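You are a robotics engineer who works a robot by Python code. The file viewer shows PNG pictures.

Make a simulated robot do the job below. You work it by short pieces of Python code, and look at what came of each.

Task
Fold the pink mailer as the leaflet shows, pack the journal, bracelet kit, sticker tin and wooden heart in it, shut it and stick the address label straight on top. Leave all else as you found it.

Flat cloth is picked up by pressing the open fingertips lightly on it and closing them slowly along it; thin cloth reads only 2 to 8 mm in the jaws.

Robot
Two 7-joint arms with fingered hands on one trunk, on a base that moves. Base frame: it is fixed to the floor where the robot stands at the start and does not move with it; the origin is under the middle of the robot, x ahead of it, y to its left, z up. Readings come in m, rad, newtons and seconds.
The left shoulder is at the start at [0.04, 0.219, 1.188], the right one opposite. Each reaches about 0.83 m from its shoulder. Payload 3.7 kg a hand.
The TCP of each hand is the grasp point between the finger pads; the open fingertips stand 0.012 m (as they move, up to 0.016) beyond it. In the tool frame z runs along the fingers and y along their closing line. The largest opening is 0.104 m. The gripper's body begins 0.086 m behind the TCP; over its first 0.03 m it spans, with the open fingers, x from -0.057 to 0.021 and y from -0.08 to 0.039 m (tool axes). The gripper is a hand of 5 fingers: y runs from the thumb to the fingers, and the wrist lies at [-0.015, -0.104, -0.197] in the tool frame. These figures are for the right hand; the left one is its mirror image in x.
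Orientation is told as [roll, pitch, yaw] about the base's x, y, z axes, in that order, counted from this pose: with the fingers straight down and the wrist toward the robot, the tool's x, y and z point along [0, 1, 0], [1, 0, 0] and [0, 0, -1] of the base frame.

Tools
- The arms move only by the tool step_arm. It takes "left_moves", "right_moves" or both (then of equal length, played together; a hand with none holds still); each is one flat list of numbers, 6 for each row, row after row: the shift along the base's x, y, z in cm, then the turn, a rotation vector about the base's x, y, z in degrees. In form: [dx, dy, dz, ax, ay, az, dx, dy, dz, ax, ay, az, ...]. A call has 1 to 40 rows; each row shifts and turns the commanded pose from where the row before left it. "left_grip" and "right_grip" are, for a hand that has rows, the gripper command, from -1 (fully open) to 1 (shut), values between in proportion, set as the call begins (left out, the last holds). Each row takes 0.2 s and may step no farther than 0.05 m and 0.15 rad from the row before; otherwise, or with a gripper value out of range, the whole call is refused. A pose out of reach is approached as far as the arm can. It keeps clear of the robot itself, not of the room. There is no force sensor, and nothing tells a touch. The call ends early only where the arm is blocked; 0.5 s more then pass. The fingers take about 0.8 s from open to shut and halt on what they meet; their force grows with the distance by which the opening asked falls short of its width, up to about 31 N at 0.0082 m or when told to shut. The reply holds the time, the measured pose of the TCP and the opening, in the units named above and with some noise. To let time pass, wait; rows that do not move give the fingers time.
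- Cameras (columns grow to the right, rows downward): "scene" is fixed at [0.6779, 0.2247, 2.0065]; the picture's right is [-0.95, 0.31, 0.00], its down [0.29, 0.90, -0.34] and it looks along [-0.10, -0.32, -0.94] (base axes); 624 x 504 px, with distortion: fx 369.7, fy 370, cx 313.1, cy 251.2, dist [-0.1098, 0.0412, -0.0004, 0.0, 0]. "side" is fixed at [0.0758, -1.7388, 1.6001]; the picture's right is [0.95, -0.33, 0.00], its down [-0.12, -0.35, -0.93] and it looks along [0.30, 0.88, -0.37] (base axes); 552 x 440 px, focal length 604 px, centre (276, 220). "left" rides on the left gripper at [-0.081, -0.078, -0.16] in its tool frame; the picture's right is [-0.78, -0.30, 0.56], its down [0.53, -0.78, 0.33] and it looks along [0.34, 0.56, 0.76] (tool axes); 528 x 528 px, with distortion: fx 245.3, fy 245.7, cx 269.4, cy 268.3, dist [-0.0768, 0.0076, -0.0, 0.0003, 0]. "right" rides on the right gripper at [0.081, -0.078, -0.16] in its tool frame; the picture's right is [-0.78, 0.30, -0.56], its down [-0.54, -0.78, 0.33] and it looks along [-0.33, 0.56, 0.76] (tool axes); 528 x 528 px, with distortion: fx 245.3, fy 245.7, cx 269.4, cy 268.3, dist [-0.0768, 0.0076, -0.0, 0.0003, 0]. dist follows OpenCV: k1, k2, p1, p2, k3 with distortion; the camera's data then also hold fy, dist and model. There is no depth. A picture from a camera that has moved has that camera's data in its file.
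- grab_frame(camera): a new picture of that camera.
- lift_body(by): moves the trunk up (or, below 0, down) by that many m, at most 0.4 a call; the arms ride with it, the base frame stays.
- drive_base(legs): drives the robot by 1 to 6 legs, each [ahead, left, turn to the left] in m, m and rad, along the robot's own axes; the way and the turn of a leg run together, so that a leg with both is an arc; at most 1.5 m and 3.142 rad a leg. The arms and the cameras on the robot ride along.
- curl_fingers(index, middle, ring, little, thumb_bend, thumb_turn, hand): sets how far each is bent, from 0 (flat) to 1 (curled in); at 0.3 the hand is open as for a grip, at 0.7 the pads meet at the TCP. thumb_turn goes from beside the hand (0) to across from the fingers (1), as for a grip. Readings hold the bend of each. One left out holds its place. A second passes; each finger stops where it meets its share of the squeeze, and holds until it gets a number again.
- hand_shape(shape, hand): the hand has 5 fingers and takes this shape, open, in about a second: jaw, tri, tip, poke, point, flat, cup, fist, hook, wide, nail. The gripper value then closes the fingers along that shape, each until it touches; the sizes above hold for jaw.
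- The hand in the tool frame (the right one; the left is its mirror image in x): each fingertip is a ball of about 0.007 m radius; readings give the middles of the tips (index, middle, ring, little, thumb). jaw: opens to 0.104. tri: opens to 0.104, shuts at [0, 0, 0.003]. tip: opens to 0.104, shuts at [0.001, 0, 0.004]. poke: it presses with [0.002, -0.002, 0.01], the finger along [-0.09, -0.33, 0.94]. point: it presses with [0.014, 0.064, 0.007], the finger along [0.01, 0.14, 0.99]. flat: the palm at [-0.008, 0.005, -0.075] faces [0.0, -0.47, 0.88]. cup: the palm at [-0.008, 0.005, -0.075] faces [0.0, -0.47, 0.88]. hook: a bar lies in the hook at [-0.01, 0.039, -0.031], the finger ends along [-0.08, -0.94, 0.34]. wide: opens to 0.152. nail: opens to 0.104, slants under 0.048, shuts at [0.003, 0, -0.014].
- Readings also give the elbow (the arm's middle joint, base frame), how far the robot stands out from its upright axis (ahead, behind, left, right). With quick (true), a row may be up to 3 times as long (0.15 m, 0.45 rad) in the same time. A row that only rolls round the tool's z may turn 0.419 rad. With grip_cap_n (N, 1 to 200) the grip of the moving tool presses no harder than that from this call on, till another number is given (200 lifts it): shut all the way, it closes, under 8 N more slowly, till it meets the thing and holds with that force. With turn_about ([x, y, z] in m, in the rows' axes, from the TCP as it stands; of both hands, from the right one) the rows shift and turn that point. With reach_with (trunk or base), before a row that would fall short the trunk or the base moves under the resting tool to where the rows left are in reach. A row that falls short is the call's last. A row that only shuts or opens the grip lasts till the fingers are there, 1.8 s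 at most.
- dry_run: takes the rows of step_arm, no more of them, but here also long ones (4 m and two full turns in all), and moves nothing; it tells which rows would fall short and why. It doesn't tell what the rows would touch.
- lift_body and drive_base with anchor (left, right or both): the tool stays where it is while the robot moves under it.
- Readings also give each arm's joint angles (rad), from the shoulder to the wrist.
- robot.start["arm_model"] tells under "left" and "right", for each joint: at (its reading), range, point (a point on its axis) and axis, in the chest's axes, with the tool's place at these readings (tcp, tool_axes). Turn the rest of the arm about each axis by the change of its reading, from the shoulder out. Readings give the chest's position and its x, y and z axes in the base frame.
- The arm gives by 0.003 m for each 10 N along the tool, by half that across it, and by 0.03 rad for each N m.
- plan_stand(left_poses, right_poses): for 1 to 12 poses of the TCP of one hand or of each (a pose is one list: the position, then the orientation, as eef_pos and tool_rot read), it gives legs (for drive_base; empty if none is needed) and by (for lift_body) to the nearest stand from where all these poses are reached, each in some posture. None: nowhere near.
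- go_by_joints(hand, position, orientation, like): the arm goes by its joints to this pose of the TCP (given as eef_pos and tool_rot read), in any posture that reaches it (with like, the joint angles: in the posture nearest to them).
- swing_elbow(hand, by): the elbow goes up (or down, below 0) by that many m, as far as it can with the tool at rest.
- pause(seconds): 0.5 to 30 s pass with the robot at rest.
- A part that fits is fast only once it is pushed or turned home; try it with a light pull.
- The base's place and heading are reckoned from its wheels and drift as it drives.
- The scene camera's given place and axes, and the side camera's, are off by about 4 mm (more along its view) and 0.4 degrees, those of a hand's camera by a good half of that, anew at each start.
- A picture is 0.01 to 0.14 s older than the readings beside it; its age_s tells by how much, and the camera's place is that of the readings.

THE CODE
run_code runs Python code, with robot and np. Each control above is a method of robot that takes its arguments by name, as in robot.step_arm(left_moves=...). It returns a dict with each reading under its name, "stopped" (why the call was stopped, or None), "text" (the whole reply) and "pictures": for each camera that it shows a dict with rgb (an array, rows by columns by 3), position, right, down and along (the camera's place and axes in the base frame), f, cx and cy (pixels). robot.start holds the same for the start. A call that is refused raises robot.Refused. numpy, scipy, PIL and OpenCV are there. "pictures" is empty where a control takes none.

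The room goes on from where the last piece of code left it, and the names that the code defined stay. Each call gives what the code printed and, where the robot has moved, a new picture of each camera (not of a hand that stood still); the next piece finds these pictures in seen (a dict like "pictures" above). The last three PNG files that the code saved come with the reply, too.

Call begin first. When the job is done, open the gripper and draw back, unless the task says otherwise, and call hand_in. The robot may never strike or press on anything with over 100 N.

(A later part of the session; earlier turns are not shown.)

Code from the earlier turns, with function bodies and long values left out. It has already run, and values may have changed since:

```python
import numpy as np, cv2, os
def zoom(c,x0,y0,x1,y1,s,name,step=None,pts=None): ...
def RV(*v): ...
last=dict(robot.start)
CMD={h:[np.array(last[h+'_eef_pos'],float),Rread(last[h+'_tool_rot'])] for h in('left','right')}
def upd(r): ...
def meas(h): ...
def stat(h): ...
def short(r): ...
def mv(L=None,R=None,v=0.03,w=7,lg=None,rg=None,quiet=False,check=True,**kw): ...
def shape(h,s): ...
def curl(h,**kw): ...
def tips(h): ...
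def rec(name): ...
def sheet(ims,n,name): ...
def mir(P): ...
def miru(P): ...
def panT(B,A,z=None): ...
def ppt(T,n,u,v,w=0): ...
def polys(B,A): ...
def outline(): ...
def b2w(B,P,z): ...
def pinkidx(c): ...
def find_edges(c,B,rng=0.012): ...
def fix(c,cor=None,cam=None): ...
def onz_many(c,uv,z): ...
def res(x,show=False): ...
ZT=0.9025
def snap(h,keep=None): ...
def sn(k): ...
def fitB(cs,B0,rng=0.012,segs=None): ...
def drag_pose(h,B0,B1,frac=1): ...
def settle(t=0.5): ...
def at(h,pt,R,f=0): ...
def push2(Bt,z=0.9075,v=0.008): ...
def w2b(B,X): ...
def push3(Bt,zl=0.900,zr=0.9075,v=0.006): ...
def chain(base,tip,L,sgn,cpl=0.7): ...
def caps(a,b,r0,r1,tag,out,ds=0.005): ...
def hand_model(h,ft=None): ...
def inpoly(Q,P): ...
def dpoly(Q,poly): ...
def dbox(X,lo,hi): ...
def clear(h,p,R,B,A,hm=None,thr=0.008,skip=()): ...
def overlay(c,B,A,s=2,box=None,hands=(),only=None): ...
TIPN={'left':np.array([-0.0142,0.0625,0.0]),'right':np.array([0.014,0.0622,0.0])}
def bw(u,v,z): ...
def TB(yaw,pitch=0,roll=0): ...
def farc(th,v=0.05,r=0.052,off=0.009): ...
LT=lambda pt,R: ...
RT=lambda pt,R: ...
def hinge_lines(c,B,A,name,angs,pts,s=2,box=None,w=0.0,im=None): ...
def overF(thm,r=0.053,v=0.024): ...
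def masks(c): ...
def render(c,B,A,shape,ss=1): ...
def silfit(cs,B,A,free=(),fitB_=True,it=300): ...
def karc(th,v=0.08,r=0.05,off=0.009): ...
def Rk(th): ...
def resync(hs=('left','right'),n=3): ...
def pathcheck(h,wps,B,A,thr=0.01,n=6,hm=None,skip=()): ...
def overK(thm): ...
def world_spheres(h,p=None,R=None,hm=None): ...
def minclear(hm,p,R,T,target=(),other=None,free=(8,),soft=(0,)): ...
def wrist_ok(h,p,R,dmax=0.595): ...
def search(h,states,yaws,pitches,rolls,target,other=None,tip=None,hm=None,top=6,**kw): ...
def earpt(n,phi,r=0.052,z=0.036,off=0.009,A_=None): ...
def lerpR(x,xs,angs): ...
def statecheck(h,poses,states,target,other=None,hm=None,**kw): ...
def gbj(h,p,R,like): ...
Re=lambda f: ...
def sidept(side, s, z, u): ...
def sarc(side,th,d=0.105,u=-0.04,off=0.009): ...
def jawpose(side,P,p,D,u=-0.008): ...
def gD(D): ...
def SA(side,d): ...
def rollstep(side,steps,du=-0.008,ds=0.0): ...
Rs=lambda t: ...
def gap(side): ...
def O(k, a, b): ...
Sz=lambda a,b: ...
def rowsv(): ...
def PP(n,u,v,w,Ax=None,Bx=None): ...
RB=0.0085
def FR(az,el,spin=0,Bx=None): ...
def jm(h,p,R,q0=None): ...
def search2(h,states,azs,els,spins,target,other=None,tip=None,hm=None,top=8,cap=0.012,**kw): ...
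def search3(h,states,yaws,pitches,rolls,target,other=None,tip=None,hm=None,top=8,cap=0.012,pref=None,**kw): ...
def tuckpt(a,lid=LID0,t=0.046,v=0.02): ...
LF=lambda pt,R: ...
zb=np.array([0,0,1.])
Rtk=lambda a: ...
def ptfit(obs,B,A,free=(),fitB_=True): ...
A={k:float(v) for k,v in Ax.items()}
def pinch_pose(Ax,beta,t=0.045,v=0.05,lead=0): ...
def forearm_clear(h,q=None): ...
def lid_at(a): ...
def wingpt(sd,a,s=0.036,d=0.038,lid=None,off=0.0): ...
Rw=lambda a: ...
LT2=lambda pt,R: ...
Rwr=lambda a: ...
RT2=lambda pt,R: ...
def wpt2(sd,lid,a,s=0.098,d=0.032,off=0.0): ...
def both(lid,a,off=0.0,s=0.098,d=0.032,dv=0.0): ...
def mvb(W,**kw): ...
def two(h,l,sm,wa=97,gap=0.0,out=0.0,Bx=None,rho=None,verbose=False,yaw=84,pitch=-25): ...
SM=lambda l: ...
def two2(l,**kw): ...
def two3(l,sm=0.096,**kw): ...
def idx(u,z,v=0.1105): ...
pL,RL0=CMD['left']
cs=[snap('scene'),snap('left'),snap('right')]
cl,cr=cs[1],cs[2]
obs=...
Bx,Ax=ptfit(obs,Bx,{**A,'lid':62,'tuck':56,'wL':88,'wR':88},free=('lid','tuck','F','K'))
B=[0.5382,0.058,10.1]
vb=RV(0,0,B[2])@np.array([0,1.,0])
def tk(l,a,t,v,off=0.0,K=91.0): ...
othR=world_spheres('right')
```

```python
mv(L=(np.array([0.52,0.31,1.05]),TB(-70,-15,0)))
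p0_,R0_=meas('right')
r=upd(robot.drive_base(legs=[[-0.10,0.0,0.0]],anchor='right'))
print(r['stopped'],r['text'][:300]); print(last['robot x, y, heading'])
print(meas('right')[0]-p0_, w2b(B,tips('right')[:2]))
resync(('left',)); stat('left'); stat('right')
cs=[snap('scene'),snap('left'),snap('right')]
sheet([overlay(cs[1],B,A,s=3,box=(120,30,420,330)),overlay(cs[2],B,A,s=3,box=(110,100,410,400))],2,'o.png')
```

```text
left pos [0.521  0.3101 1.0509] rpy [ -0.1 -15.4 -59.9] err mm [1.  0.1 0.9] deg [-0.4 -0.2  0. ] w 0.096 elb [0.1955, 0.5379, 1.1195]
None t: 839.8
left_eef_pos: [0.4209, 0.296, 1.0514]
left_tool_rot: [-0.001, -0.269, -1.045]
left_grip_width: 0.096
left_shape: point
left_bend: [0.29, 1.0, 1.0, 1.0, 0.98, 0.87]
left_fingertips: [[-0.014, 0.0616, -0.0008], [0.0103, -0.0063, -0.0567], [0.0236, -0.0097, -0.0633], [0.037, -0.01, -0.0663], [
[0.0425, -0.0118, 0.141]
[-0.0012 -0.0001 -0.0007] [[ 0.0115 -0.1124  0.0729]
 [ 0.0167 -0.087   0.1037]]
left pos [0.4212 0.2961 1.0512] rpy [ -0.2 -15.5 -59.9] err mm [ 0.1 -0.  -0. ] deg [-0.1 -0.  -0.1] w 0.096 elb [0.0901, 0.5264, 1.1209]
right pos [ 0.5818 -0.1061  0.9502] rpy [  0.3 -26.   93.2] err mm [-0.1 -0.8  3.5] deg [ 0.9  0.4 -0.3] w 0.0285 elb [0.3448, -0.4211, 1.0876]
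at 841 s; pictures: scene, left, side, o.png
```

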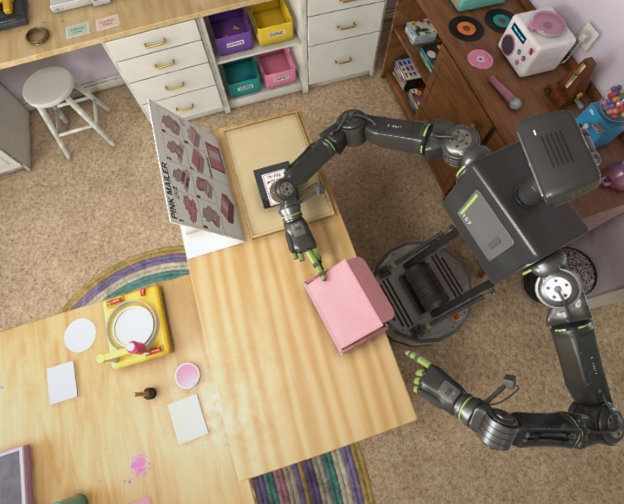

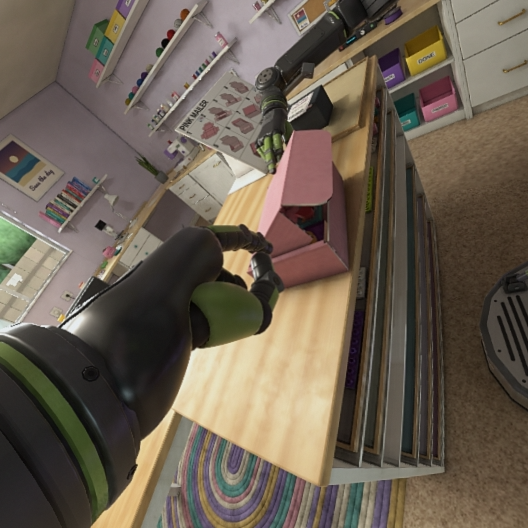

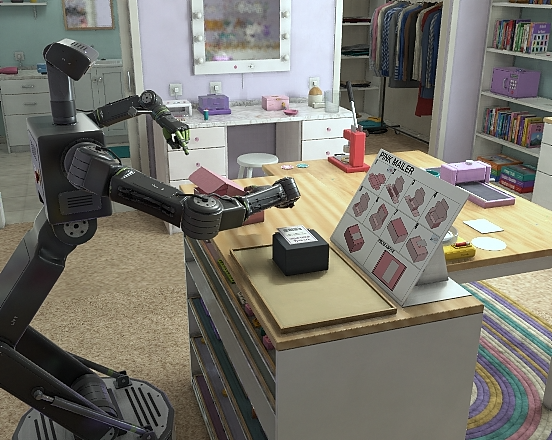

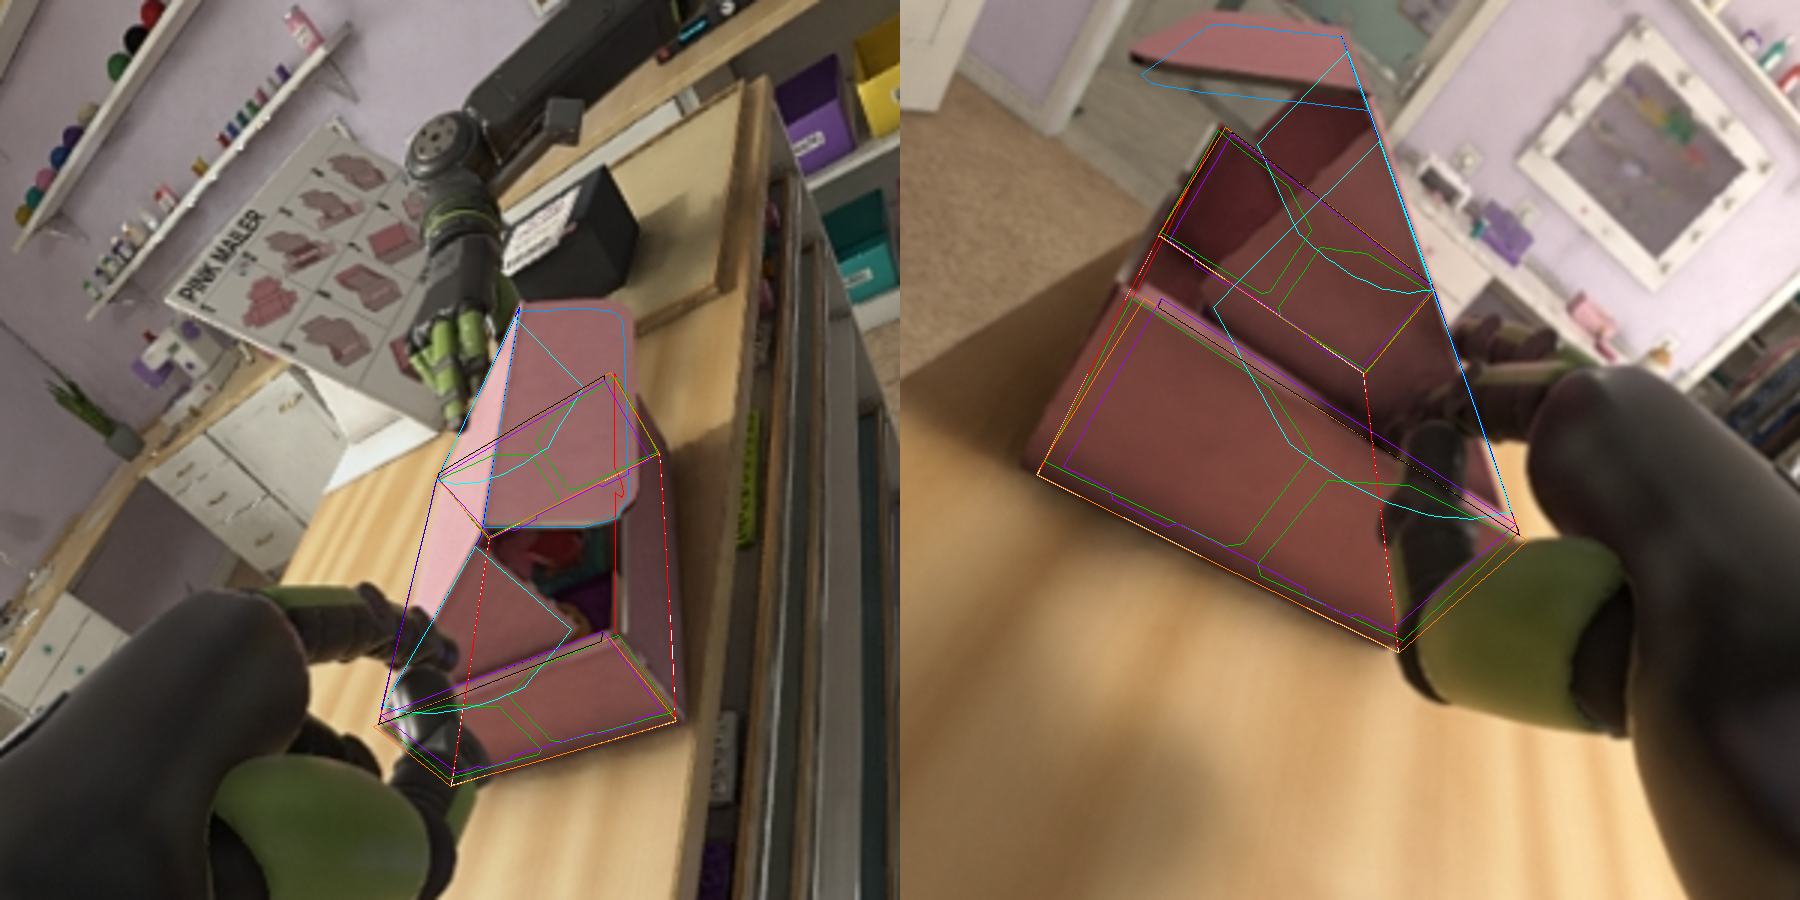

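```python
cl,cr=cs[1],cs[2]
obs=[(cl,'lid',0.279,0.102,120+485/3,30+527/3),(cl,'lid',0.279,-0.102,120+521/3,30+302/3),(cl,'tuck',0.333,0.091,120+626/3,30+515/3),(cl,'base',-0.0715,0.113,120+684/3,30+720/3),(cl,'base',0.0715,0.113,120+456/3,30+784/3),(cl,'base',-0.0715,-0.113,120+667/3,30+452/3),
(cr,'lid',0.279,-0.102,110+473/3,100+96/3),(cr,'tuck',0.333,-0.091,110+236/3,100+60/3),(cr,'F',-0.1405,-0.11,110+219/3,100+285/3),(cr,'base',-0.0715,-0.113,110+124/3,100+465/3),(cr,'F',-0.1405,0.11,110+318/3,100+124/3)]
Bx,Ax=ptfit(obs,B,A,free=('lid','tuck','K'))
B=Bx;A.update(lid=Ax['lid']+Ax['K']-92,K=92.0,tuck=62.0)
ub=RV(0,0,B[2])@np.array([1.,0,0]); vb=RV(0,0,B[2])@np.array([0,1.,0])
print(w2b(B,tips('right')[:2]),last['right_fingertips'][:2])
othR=world_spheres('right')
for v in (-0.045,):
    st=[tk(57,62,0.036,v,K=92),tk(59,85,0.036,v),tk(60,104,0.035,v),tk(67,104,0.028,v),tk(73,102,0.02,v)]
    out=search3('left',st,range(-90,-19,10),range(-50,11,10),(-20,-10,0,10,20),('tuck',),other=othR,top=0,cap=0.006)
    rs=[]
    for o in out:
        if o[0]<5: continue
        ms=[jm('left',np.array(s[0])-o[6]@TIPN['left'],o[6]) for s in (st[0],st[2])]
        rs.append((round(min(m[2] for m in ms),2),round(max(m[1] for m in ms),4),o[:5],ms[0][0].round(2)))
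    rs.sort(key=lambda x:-x[0])
    for r_ in rs[:14]: print(r_)
```

```text
pt [0.5343 0.0581 9.9723] {'lid': 55.1, 'tuck': 62.2, 'K': 93.4} res [ 0.1  0.6  0.6 -0.5 -1.5 -1.6 -0.6  0.2 -0.2  0.3 -0.9 -0.2 -5.  -0.2  1.   0.4  0.6 -1.3 -0.4  1.2 -1.9 -1. ]
[[ 0.0155 -0.1123  0.0755]
 [ 0.0218 -0.0859  0.1056]] [[0.0097, 0.0633, 0.0], [0.0066, 0.1008, -0.0153]]
(np.float64(0.51), np.float64(0.0), [5.1, -90, 10, 20, 'tuck:middle'], array([ 1.4 ,  0.45, -1.09,  1.99,  1.32, -1.5 , -0.23]))
(np.float64(0.43), np.float64(0.0001), [6.1, -80, 10, 20, 'lid:index'], array([ 1.4 ,  0.42, -1.09,  2.05,  1.23, -1.57,  0.01]))
(np.float64(0.34), np.float64(0.0001), [6.1, -70, 10, 20, 'lid:index'], array([ 1.41,  0.38, -1.11,  2.09,  1.16, -1.67,  0.23]))
(np.float64(0.32), np.float64(0.0001), [5.0, -60, 0, 10, 'lid:index'], array([ 1.25,  0.45, -1.01,  2.19,  1.08, -1.6 ,  0.44]))
(np.float64(0.3), np.float64(0.0001), [7.2, -70, 0, 20, 'lid:index'], array([ 1.24,  0.46, -1.01,  2.22,  1.02, -1.57,  0.22]))
(np.float64(0.27), np.float64(0.0001), [5.5, -50, 0, 10, 'lid:index'], array([ 1.26,  0.38, -1.03,  2.23,  0.98, -1.74,  0.66]))
(np.float64(0.26), np.float64(0.0001), [7.5, -60, 0, 20, 'lid:index'], array([ 1.26,  0.39, -1.05,  2.26,  0.92, -1.72,  0.44]))
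(np.float64(0.24), np.float64(0.0002), [9.8, -20, -50, 20, 'F:itip'], array([ 0.52,  0.15, -1.45,  2.27, -1.01, -1.73,  0.82]))
(np.float64(0.23), np.float64(0.0001), [6.0, -60, 10, 20, 'lid:index'], array([ 1.43,  0.33, -1.13,  2.11,  1.1 , -1.77,  0.44]))
(np.float64(0.21), np.float64(0.0001), [6.6, -60, -10, 10, 'lid:index'], array([ 1.05,  0.51, -0.9 ,  2.31,  0.91, -1.5 ,  0.4 ]))
(np.float64(0.2), np.float64(0.0001), [7.9, -70, -10, 20, 'lid:ring'], array([ 1.04,  0.53, -0.91,  2.32,  0.88, -1.45,  0.18]))
(np.float64(0.2), np.float64(0.0001), [5.3, -50, -10, 0, 'lid:index'], array([ 1.02,  0.5 , -0.88,  2.31,  0.91, -1.53,  0.6 ]))
(np.float64(0.14), np.float64(0.0001), [7.7, -50, 0, 20, 'lid:index'], array([ 1.29,  0.31, -1.09,  2.27,  0.84, -1.87,  0.65]))
(np.float64(0.13), np.float64(0.0001), [5.8, -50, 10, 20, 'lid:index'], array([ 1.45,  0.26, -1.16,  2.11,  1.07, -1.88,  0.65]))
at 841 s; pictures: none, as the robot has not moved
```

```python
Rtk=TB(-60,0,16); TIPL=np.array(last['left_fingertips'][0]);print(TIPL)
LT3=lambda pt:at('left',pt,Rtk,TIPN['left'])
p0=tk(56.5,62,0.036,-0.045,off=0.012,K=92)[0]
W=[LT3(p0-0.03*ub+0.16*vb+0.05*zb),LT3(p0-0.02*ub+0.03*zb),LT3(p0)]
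pathcheck('left',W,B,A,thr=0.012)
mv(L=W[:2]); mv(L=W[2],v=0.01); settle(0.5)
print(tips('left')[0]-p0)
mv(L=[LT3(tk(l,a,0.036,-0.045,K=k)[0]) for l,a,k in ((56.5,62,92),(57,70,92),(57.5,78,91.5),(58,88,91))],v=0.004)
print(tips('left')[0]-tk(58,88,0.036,-0.045)[0],w2b(B,tips('right')[:2]))
cs=[snap('scene'),snap('left'),snap('right')]
Ax={**A,'K':91,'lid':58,'tuck':88}
sheet([overlay(cs[1],B,Ax,s=2.4,box=(100,100,470,470)),overlay(cs[2],B,Ax,s=3,box=(110,100,410,400))],2,'o.png')
```

```text
[-0.014   0.0616 -0.0008]
left near: {}
left pos [0.4029 0.0501 1.0752] rpy [ 16.3  -0.1 -49.9] err mm [-0.3 -1.2 -0.5] deg [ 0.1 -0.2  0.1] w 0.096 elb [0.3266, 0.3687, 1.1463]
left pos [0.4233 0.055  1.0444] rpy [ 16.3  -0.1 -49.9] err mm [ 0.4  0.3 -1.3] deg [ 0.1 -0.2  0.1] w 0.096 elb [0.3134, 0.379, 1.1253]
[-0.0004  0.0008 -0.0003]
left pos [0.437  0.0568 1.0195] rpy [ 16.2  -0.2 -50.4] err mm [-1.  -0.6 -0.2] deg [ 0.  -0.3 -0.3] w 0.096 elb [0.3112, 0.3857, 1.108]
[-0.0019 -0.0001  0.0007] [[ 0.0117 -0.115   0.076 ]
 [ 0.0359 -0.0928  0.0952]]
at 848 s; pictures: scene, left, side, o.png
```

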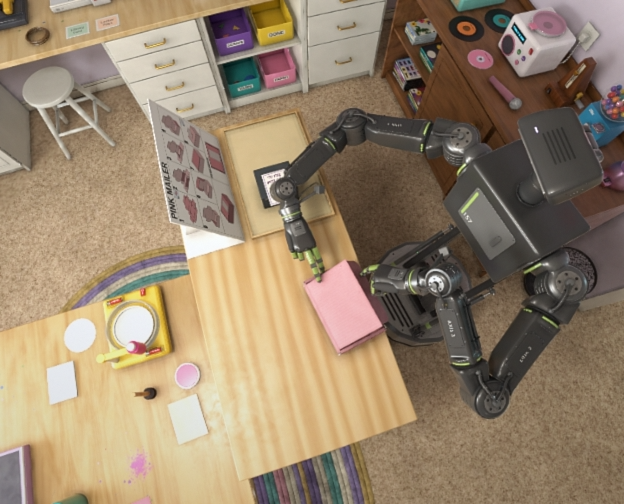

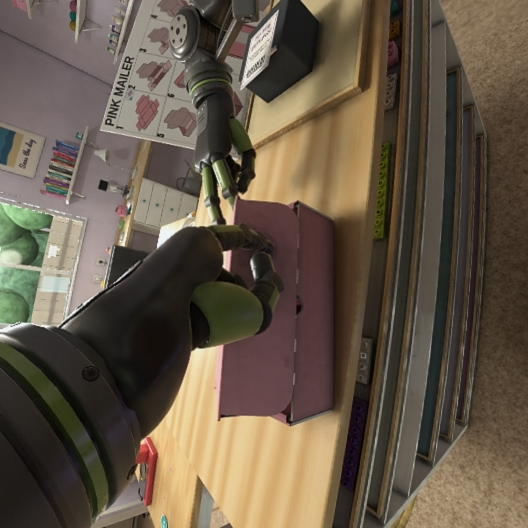

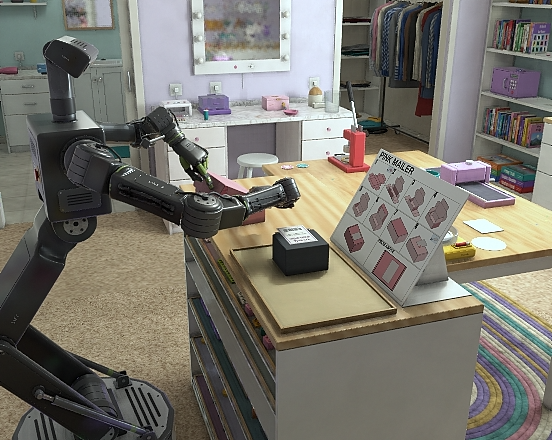

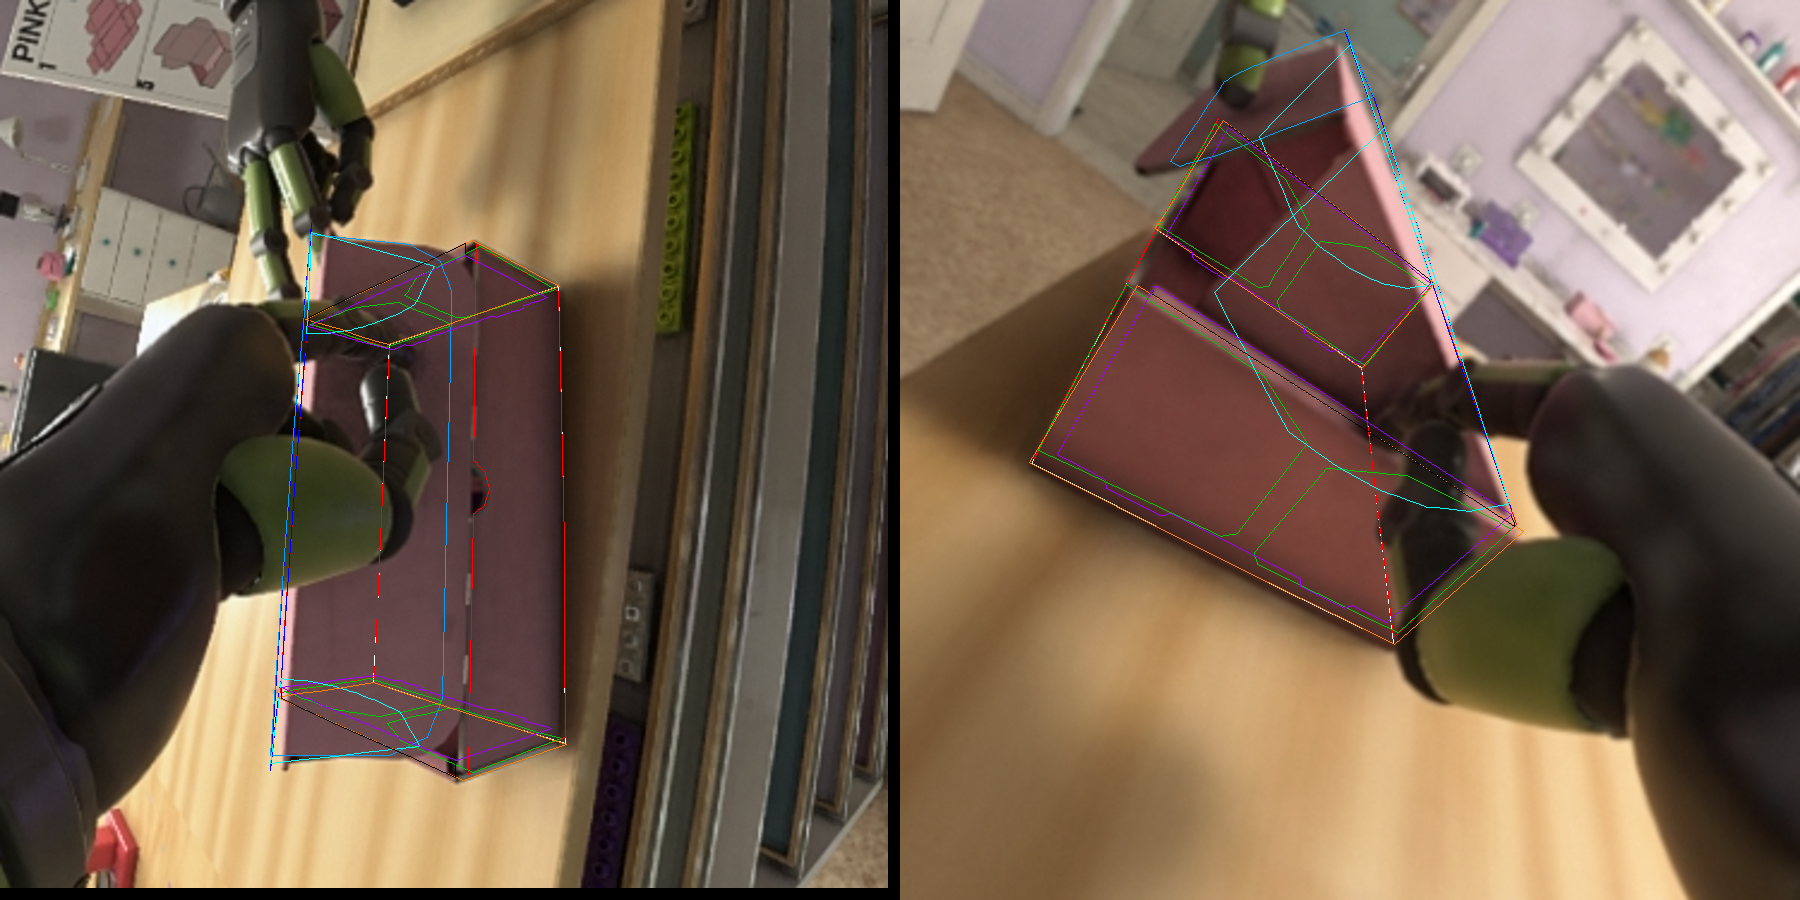

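```python
curl('right',middle=0.02)
print(w2b(B,tips('right')[:2]))
cs=[snap('scene'),snap('left'),snap('right')]
zoom(cs[1],190,170,370,450,3.3,'z1.png',step=20)
zoom(cs[2],130,90,330,290,4.5,'z2.png',step=20)
```

```text
[[ 0.0094 -0.1138  0.0766]
 [ 0.0336 -0.0865  0.1054]]
at 850 s; pictures: scene, left, side, z1.png, z2.png
```

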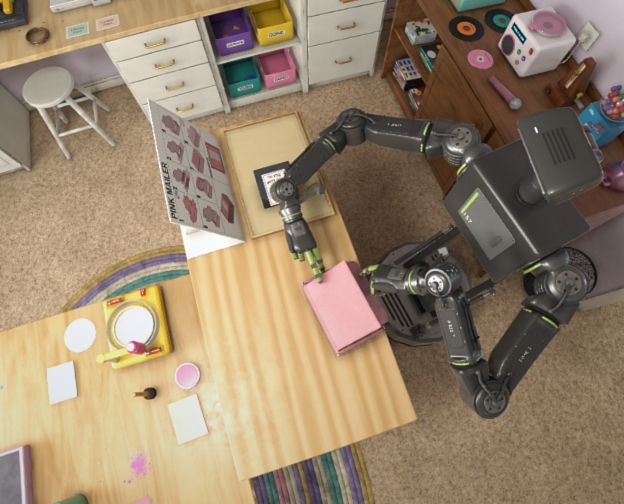

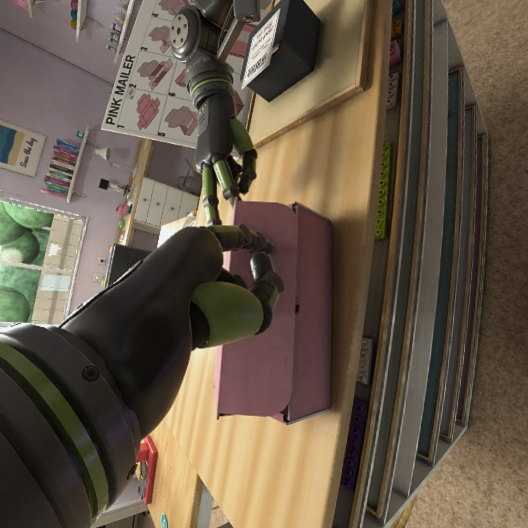

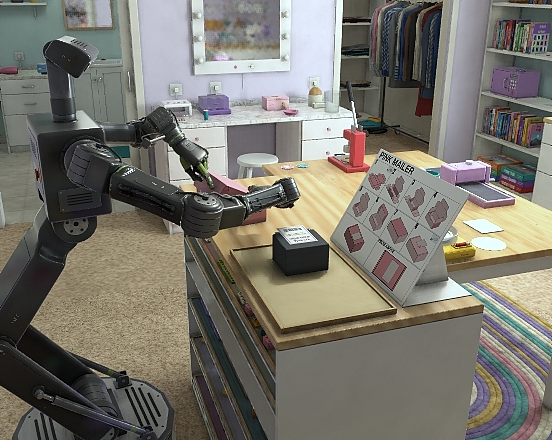

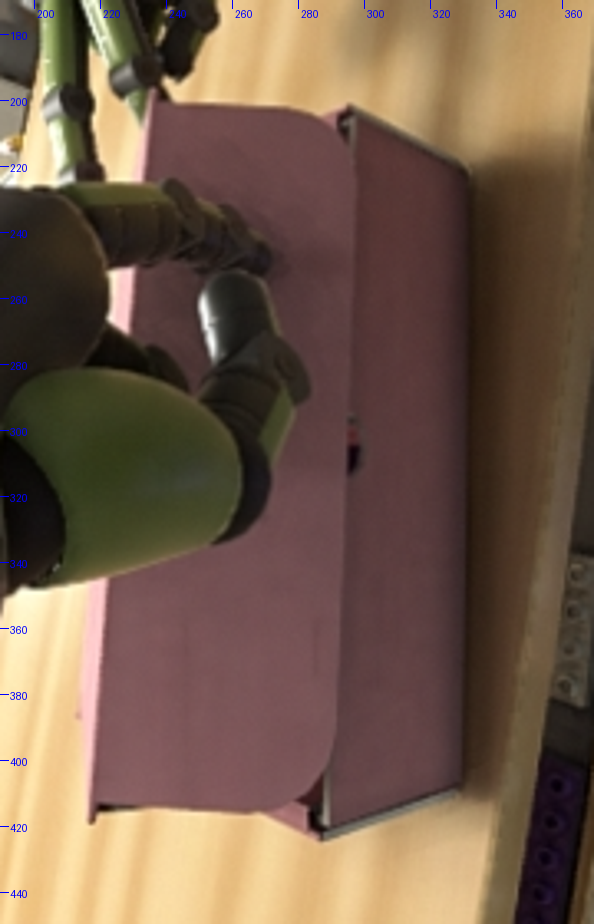

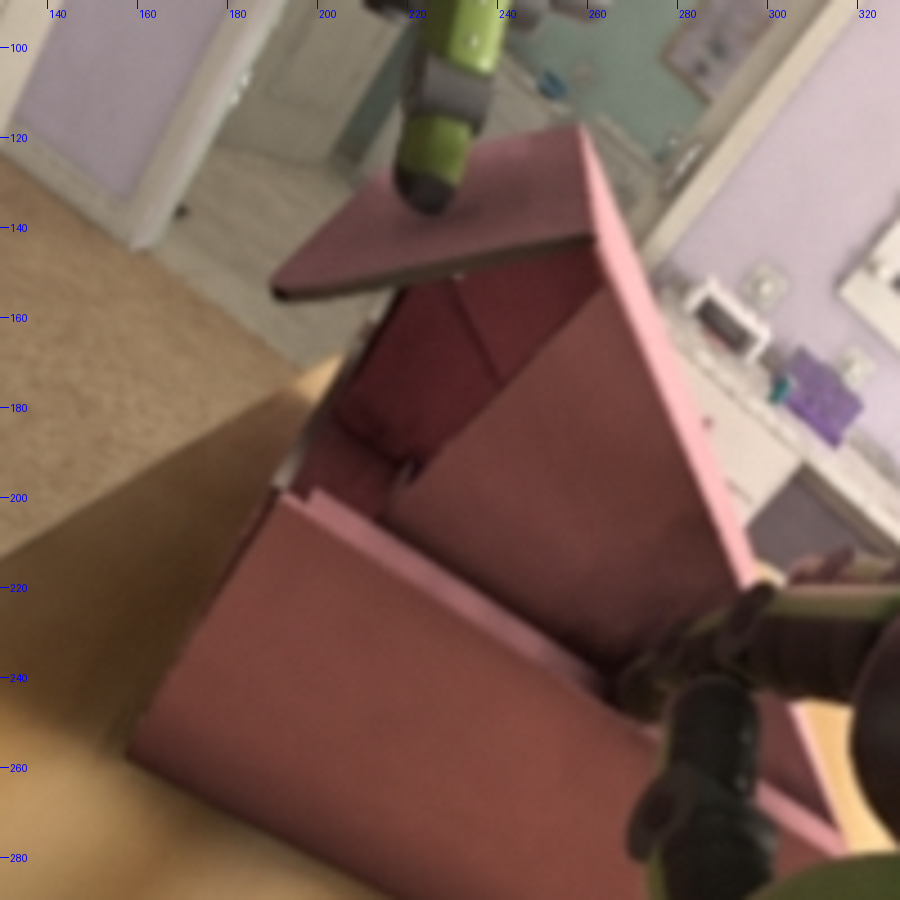

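```python
cl,cr=cs[1],cs[2]
obs=[(cl,'lid',0.279,0.102,217.5,419),(cl,'lid',0.279,-0.102,235.5,196.5),(cl,'F',-0.1405,0.11,288,422),(cl,'F',-0.1405,-0.11,296,203),(cl,'base',-0.0715,0.113,329.5,409),(cl,'base',-0.0715,-0.113,332,222),(cl,'tuck',0.338,0.078,289.5,396),(cl,'tuck',0.338,-0.078,297,225),
(cr,'lid',0.279,-0.102,263,143),(cr,'lid',0.279,0.102,258.5,117),(cr,'tuck',0.333,-0.091,192.5,155),(cr,'F',-0.1405,-0.11,191.5,197.5),(cr,'base',-0.0715,-0.113,157.5,257)]
Bx,Ax=ptfit(obs,B,{**A,'tuck':80},free=('lid','tuck','K','F'))
def tiprep(Bx,Ax):
    T=panT(Bx,Ax,ZT-0.0012)
    print('tuck tip',w2b(Bx,ppt(T,'tuck',0.338,0,-0.0015)),'wall top inner',w2b(Bx,ppt(T,'F',-0.1405,0.05,0.0015)),'theta',180-Ax['K']-Ax['lid'],'finger on tuck',(tips('left')[0]-T['tuck'][:3,3])@T['tuck'][:3,:3]-[0.279,0,0])
tiprep(Bx,Ax)
sheet([overlay(cs[1],Bx,Ax,s=2.4,box=(100,100,470,470)),overlay(cs[2],Bx,Ax,s=3,box=(110,100,410,400))],2,'o.png')
```

```text
pt [0.5406 0.0619 8.9482] {'lid': 63.0, 'tuck': 76.2, 'K': 89.8, 'F': 88.2} res [ 0.7 -0.2  1.   1.3  0.1 -0.7 -0.4  1.8 -0.2  0.4 -1.3 -0.6 -1.1 -2.3 -2.6 -2.1 -2.4 -0.1 -1.7 -0.2  2.5 -0.4  0.1 -3.4  0.  -2.4]
tuck tip [[-0.0917  0.      0.0875]] wall top inner [[-0.0722  0.05    0.0678]] theta 27.25267352259418 finger on tuck [ 0.0328 -0.0506 -0.0096]
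at 850 s; pictures: o.png
```

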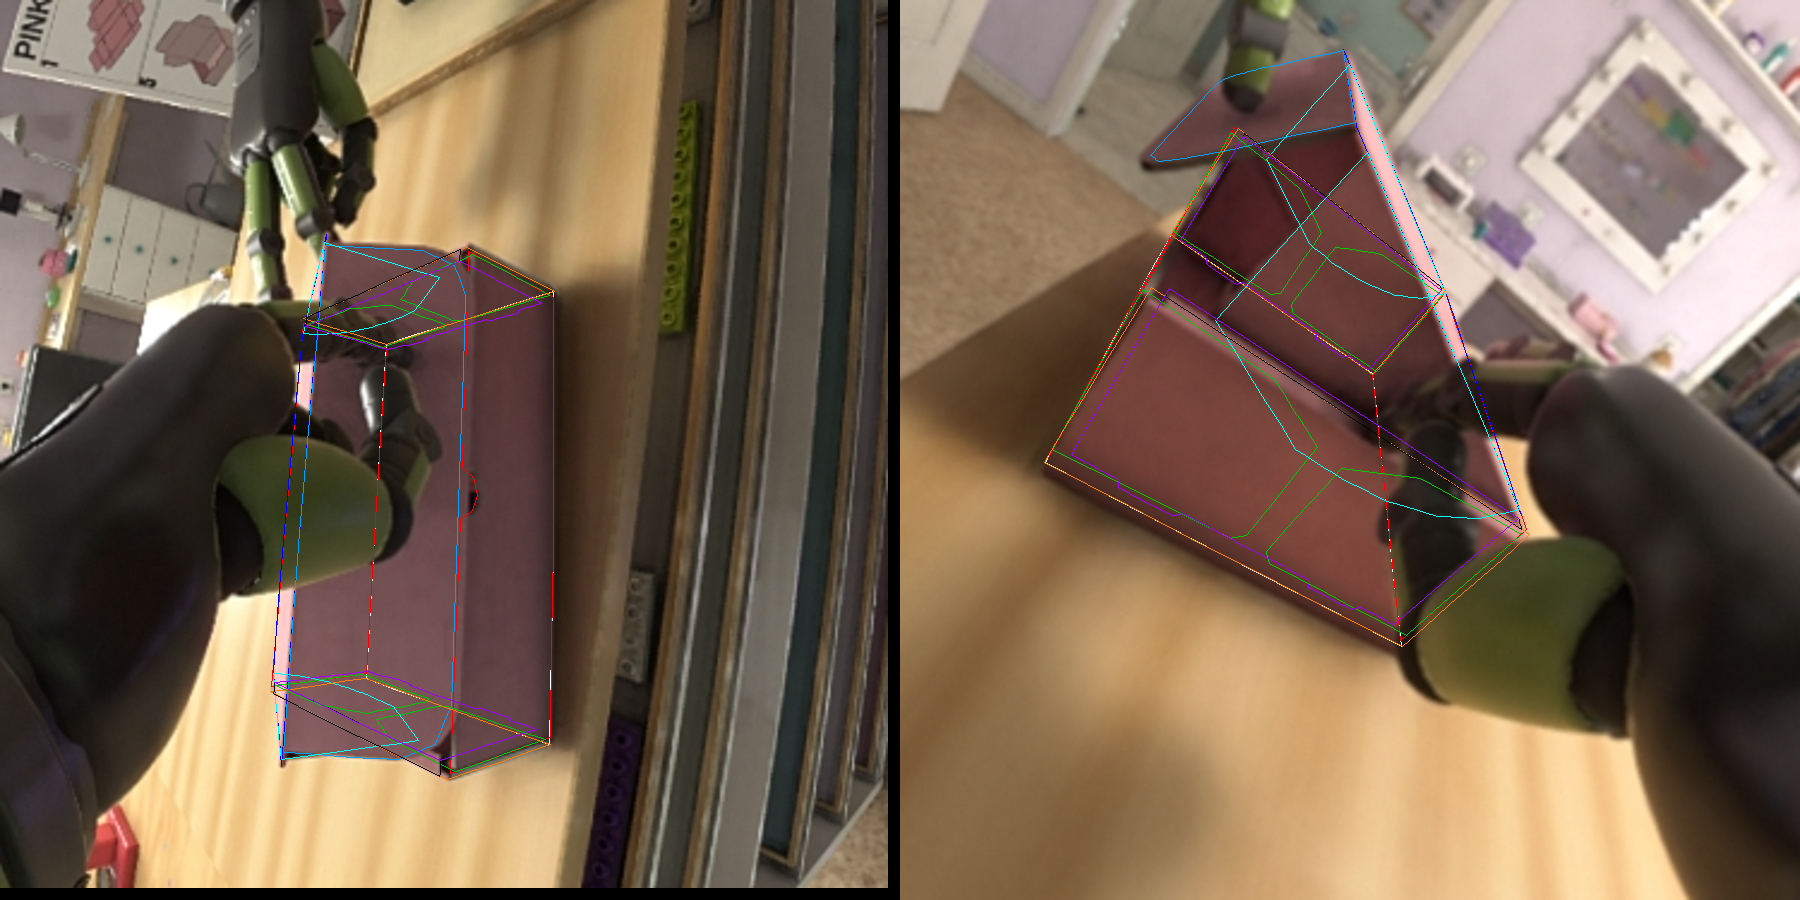

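```python
import inspect
B=[0.5406,0.061,8.95];A=dict(Ax)
ub=np.array([np.cos(np.radians(B[2])),np.sin(np.radians(B[2])),0]);vb=np.array([-ub[1],ub[0],0])
cs=snap('scene');cd=snap('side');cl=snap('left');cr=snap('right')
on=('F','lid','tuck','oL','oR','K')
sheet([overlay(cl,B,A,1.8,only=on),overlay(cr,B,A,1.8,only=on)],2,'a.png')
sheet([overlay(cs,B,A,4,(230,130,450,330),only=on),overlay(cd,B,A,5,(150,120,330,280),only=on)],2,'b.png')
stat('left');stat('right');tiprep(B,A)
print([w2b(B,t) for t in tips('right')]);print([w2b(B,t) for t in tips('left')])
print(last['text'])
```

```text
left pos [0.4383 0.0565 1.0187] rpy [ 16.2  -0.3 -50. ] err mm [ 0.3 -0.9 -1. ] deg [-0.2 -0.3  0. ] w 0.0 elb [0.3112, 0.3857, 1.108]
right pos [ 0.5805 -0.107   0.9502] rpy [  0.3 -25.8  93.3] err mm [-1.4 -1.7  3.5] deg [ 0.8  0.3 -0.2] w 0.0282 elb [0.3453, -0.4213, 1.0934]
tuck tip [[-0.0917  0.      0.0875]] wall top inner [[-0.0722  0.05    0.0678]] theta 27.25267352259418 finger on tuck [ 0.0327 -0.0496 -0.0095]
[array([[ 0.0047, -0.1155,  0.0766]]), array([[ 0.0285, -0.0877,  0.1054]]), array([[ 0.0352, -0.2106,  0.1006]]), array([[ 0.0464, -0.2137,  0.1035]]), array([[-0.0013, -0.1531,  0.0935]])]
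[array([[-0.0805, -0.0496,  0.1125]]), array([[-0.1102,  0.0141,  0.1735]]), array([[-0.1026,  0.0227,  0.1835]]), array([[-0.0925,  0.0292,  0.1901]]), array([[-0.1059, -0.0259,  0.1372]])]
t: 849.9
left_eef_pos: [0.4383, 0.0565, 1.0187]
left_tool_rot: [0.282, -0.006, -0.873]
left_grip_width: 0.0
left_shape: point
left_bend: [0.29, 1.0, 1.0, 1.0, 0.98, 0.87]
left_fingertips: [[-0.0139, 0.0633, 0.0002], [0.0103, -0.0063, -0.0567], [0.0236, -0.0097, -0.0633], [0.037, -0.01, -0.0663], [-0.0161, 0.03, -0.0263]]
left_joint angles: [1.3, 0.492, -1.148, 2.238, 0.969, -1.538, 0.476]
left_elbow: [0.3112, 0.3857, 1.108]
right_eef_pos: [0.5805, -0.107, 0.9502]
right_tool_rot: [0.005, -0.45, 1.628]
right_grip_width: 0.0282
right_shape: fingers
right_bend: [0.28, 0.03, 1.0, 1.0, 0.97, 0.96]
right_fingertips: [[0.0141, 0.0626, -0.0018], [-0.0067, 0.1021, -0.0148], [-0.0253, -0.0095, -0.0635], [-0.0367, -0.01, -0.067], [0.0166, 0.0357, -0.0335]]
right_joint angles: [1.148, 0.873, -1.196, 1.333, 2.353, -1.126, -1.347]
right_elbow: [0.3453, -0.4213, 1.0934]
trunk travel left (down, up): [-0.415, 0.057]
robot x, y, heading: [0.0428, -0.0118, 0.141]
stands out: [0.58, 0.334, 0.422, 0.522]
chest position: [0.0466, -0.0112, 1.1767]
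chest axes: [[0.9901, 0.1405, -0.002], [-0.1405, 0.9901, 0.001], [0.0021, -0.0007, 1.0]]
at 850 s; pictures: a.png, b.png
```

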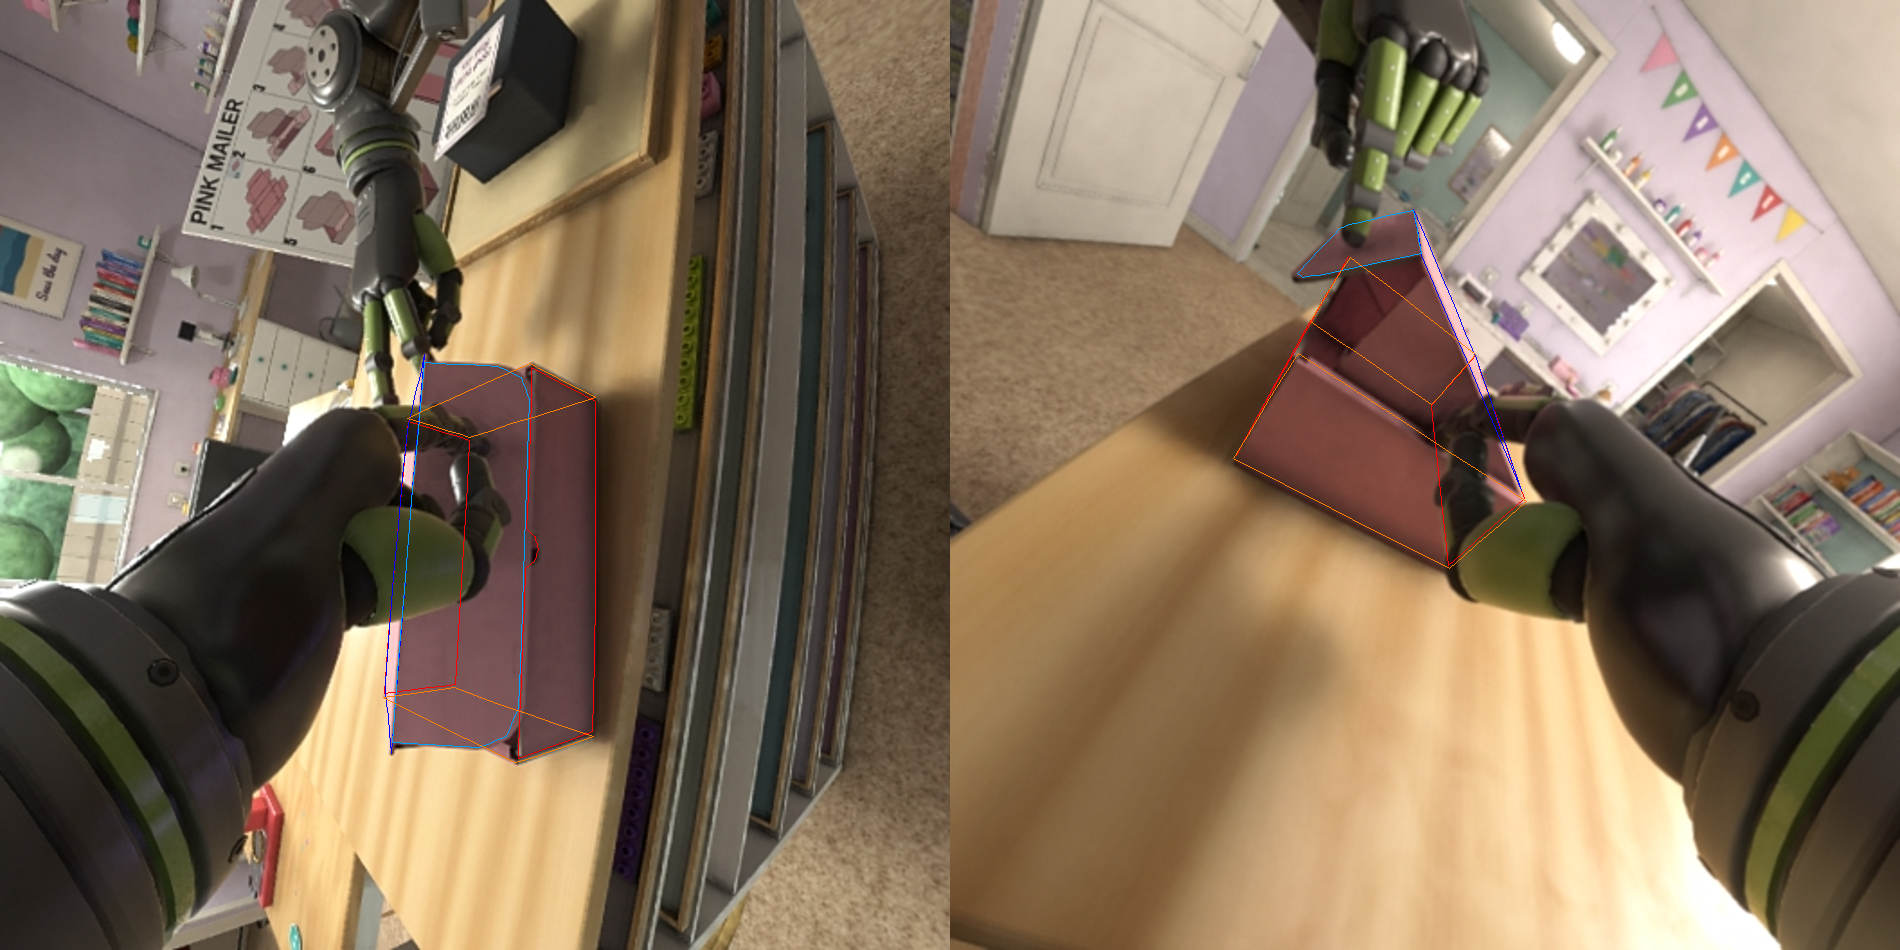

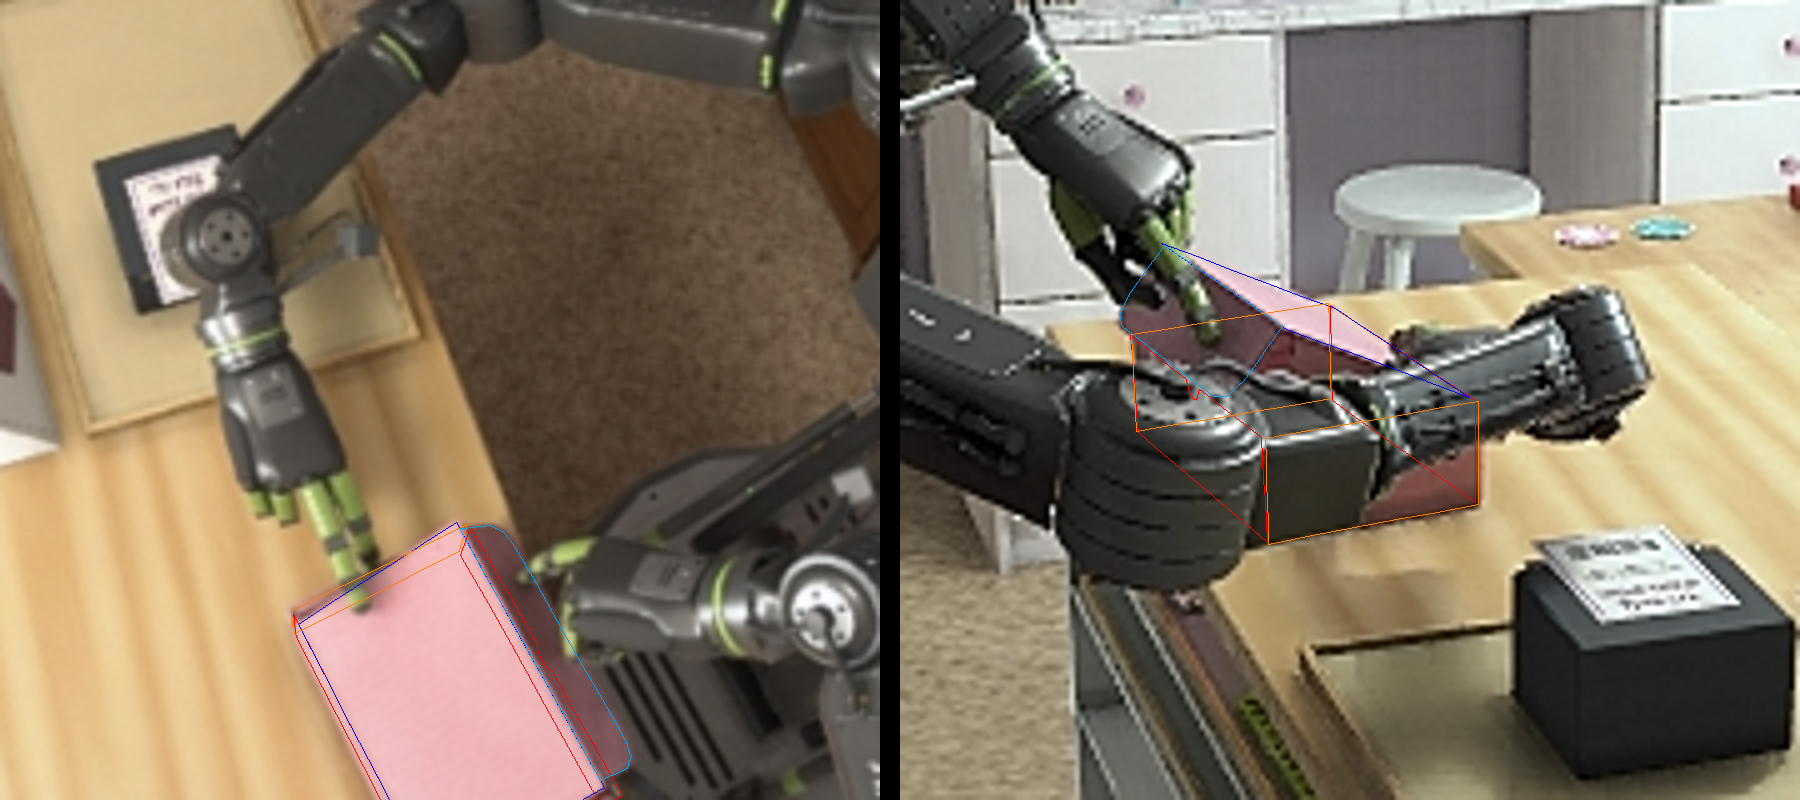

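```python
p,R=CMD['right'];pm,_=meas('right')
print(p,pm)
curl('right',middle=0.0)
p1=p+[0,0,0.0045];p2=p1+0.003*vb+0.003*ub;p3=p2+[0,0,-0.0085]
mv(R=[(p1,R),(p2,R),(p3,R)],v=0.004)
settle(0.5);stat('right')
print([w2b(B,t) for t in tips('right')[:2]],last['right_bend'])
```

```text
[ 0.5819 -0.1053  0.9467] [ 0.5805 -0.107   0.9502]
right pos [ 0.5843 -0.1051  0.9473] rpy [  0.1 -26.2  93.3] err mm [-0.1 -3.2  4.6] deg [ 1.2  0.2 -0.3] w 0.0285 elb [0.3469, -0.4179, 1.0931]
right pos [ 0.5843 -0.1049  0.9473] rpy [  0.1 -26.2  93.3] err mm [-0.1 -3.   4.6] deg [ 1.2  0.2 -0.3] w 0.0285 elb [0.3502, -0.4186, 1.092]
[array([[ 0.0089, -0.1125,  0.0743]]), array([[ 0.0373, -0.0857,  0.1086]])] [0.28, 0.0, 1.0, 1.0, 0.97, 0.95]
at 853 s; pictures: scene, side
```

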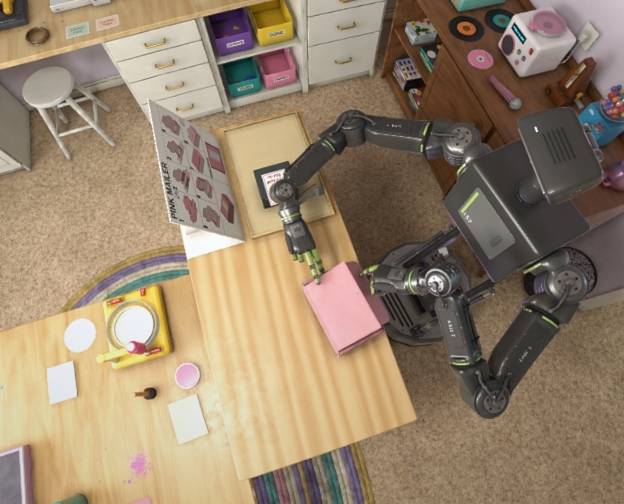

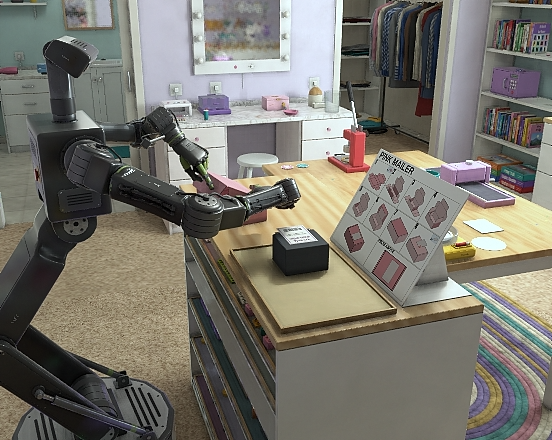

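```python
A['K']=90.0
cur=tips('left')[0]
tg=[tk(63,a,0.033,-0.055,K=90)[0] for a in (83,90)]
print(w2b(B,cur),[w2b(B,t) for t in tg])
wps=[LT3(t) for t in tg]
mv(L=wps,v=0.003)
settle(0.5)
cs=snap('scene');cd=snap('side');cl=snap('left');cr=snap('right')
A2={**A,'lid':63,'tuck':90}
sheet([overlay(cl,B,A2,3,(150,170,400,470),only=on),overlay(cr,B,A2,4,(130,90,360,330),only=on)],2,'a.png')
stat('right');tiprep(B,A2)
```

```text
[[-0.0811 -0.0479  0.1115]] [array([[-0.0779, -0.055 ,  0.1078]]), array([[-0.0749, -0.055 ,  0.1049]])]
left pos [0.4445 0.051  1.0119] rpy [ 16.3  -0.3 -50.4] err mm [-1.  -0.7  0.6] deg [-0.  -0.4 -0.3] w 0.0 elb [0.3104, 0.3806, 1.1058]
right pos [ 0.5844 -0.1046  0.9472] rpy [  0.1 -26.2  93.2] err mm [ 0.  -2.7  4.5] deg [ 1.2  0.2 -0.3] w 0.0287 elb [0.3502, -0.4186, 1.092]
tuck tip [[-0.0805  0.      0.0785]] wall top inner [[-0.0722  0.05    0.0678]] theta 27.0 finger on tuck [ 0.0331 -0.057  -0.0101]
at 855 s; pictures: scene, left, side, a.png
```

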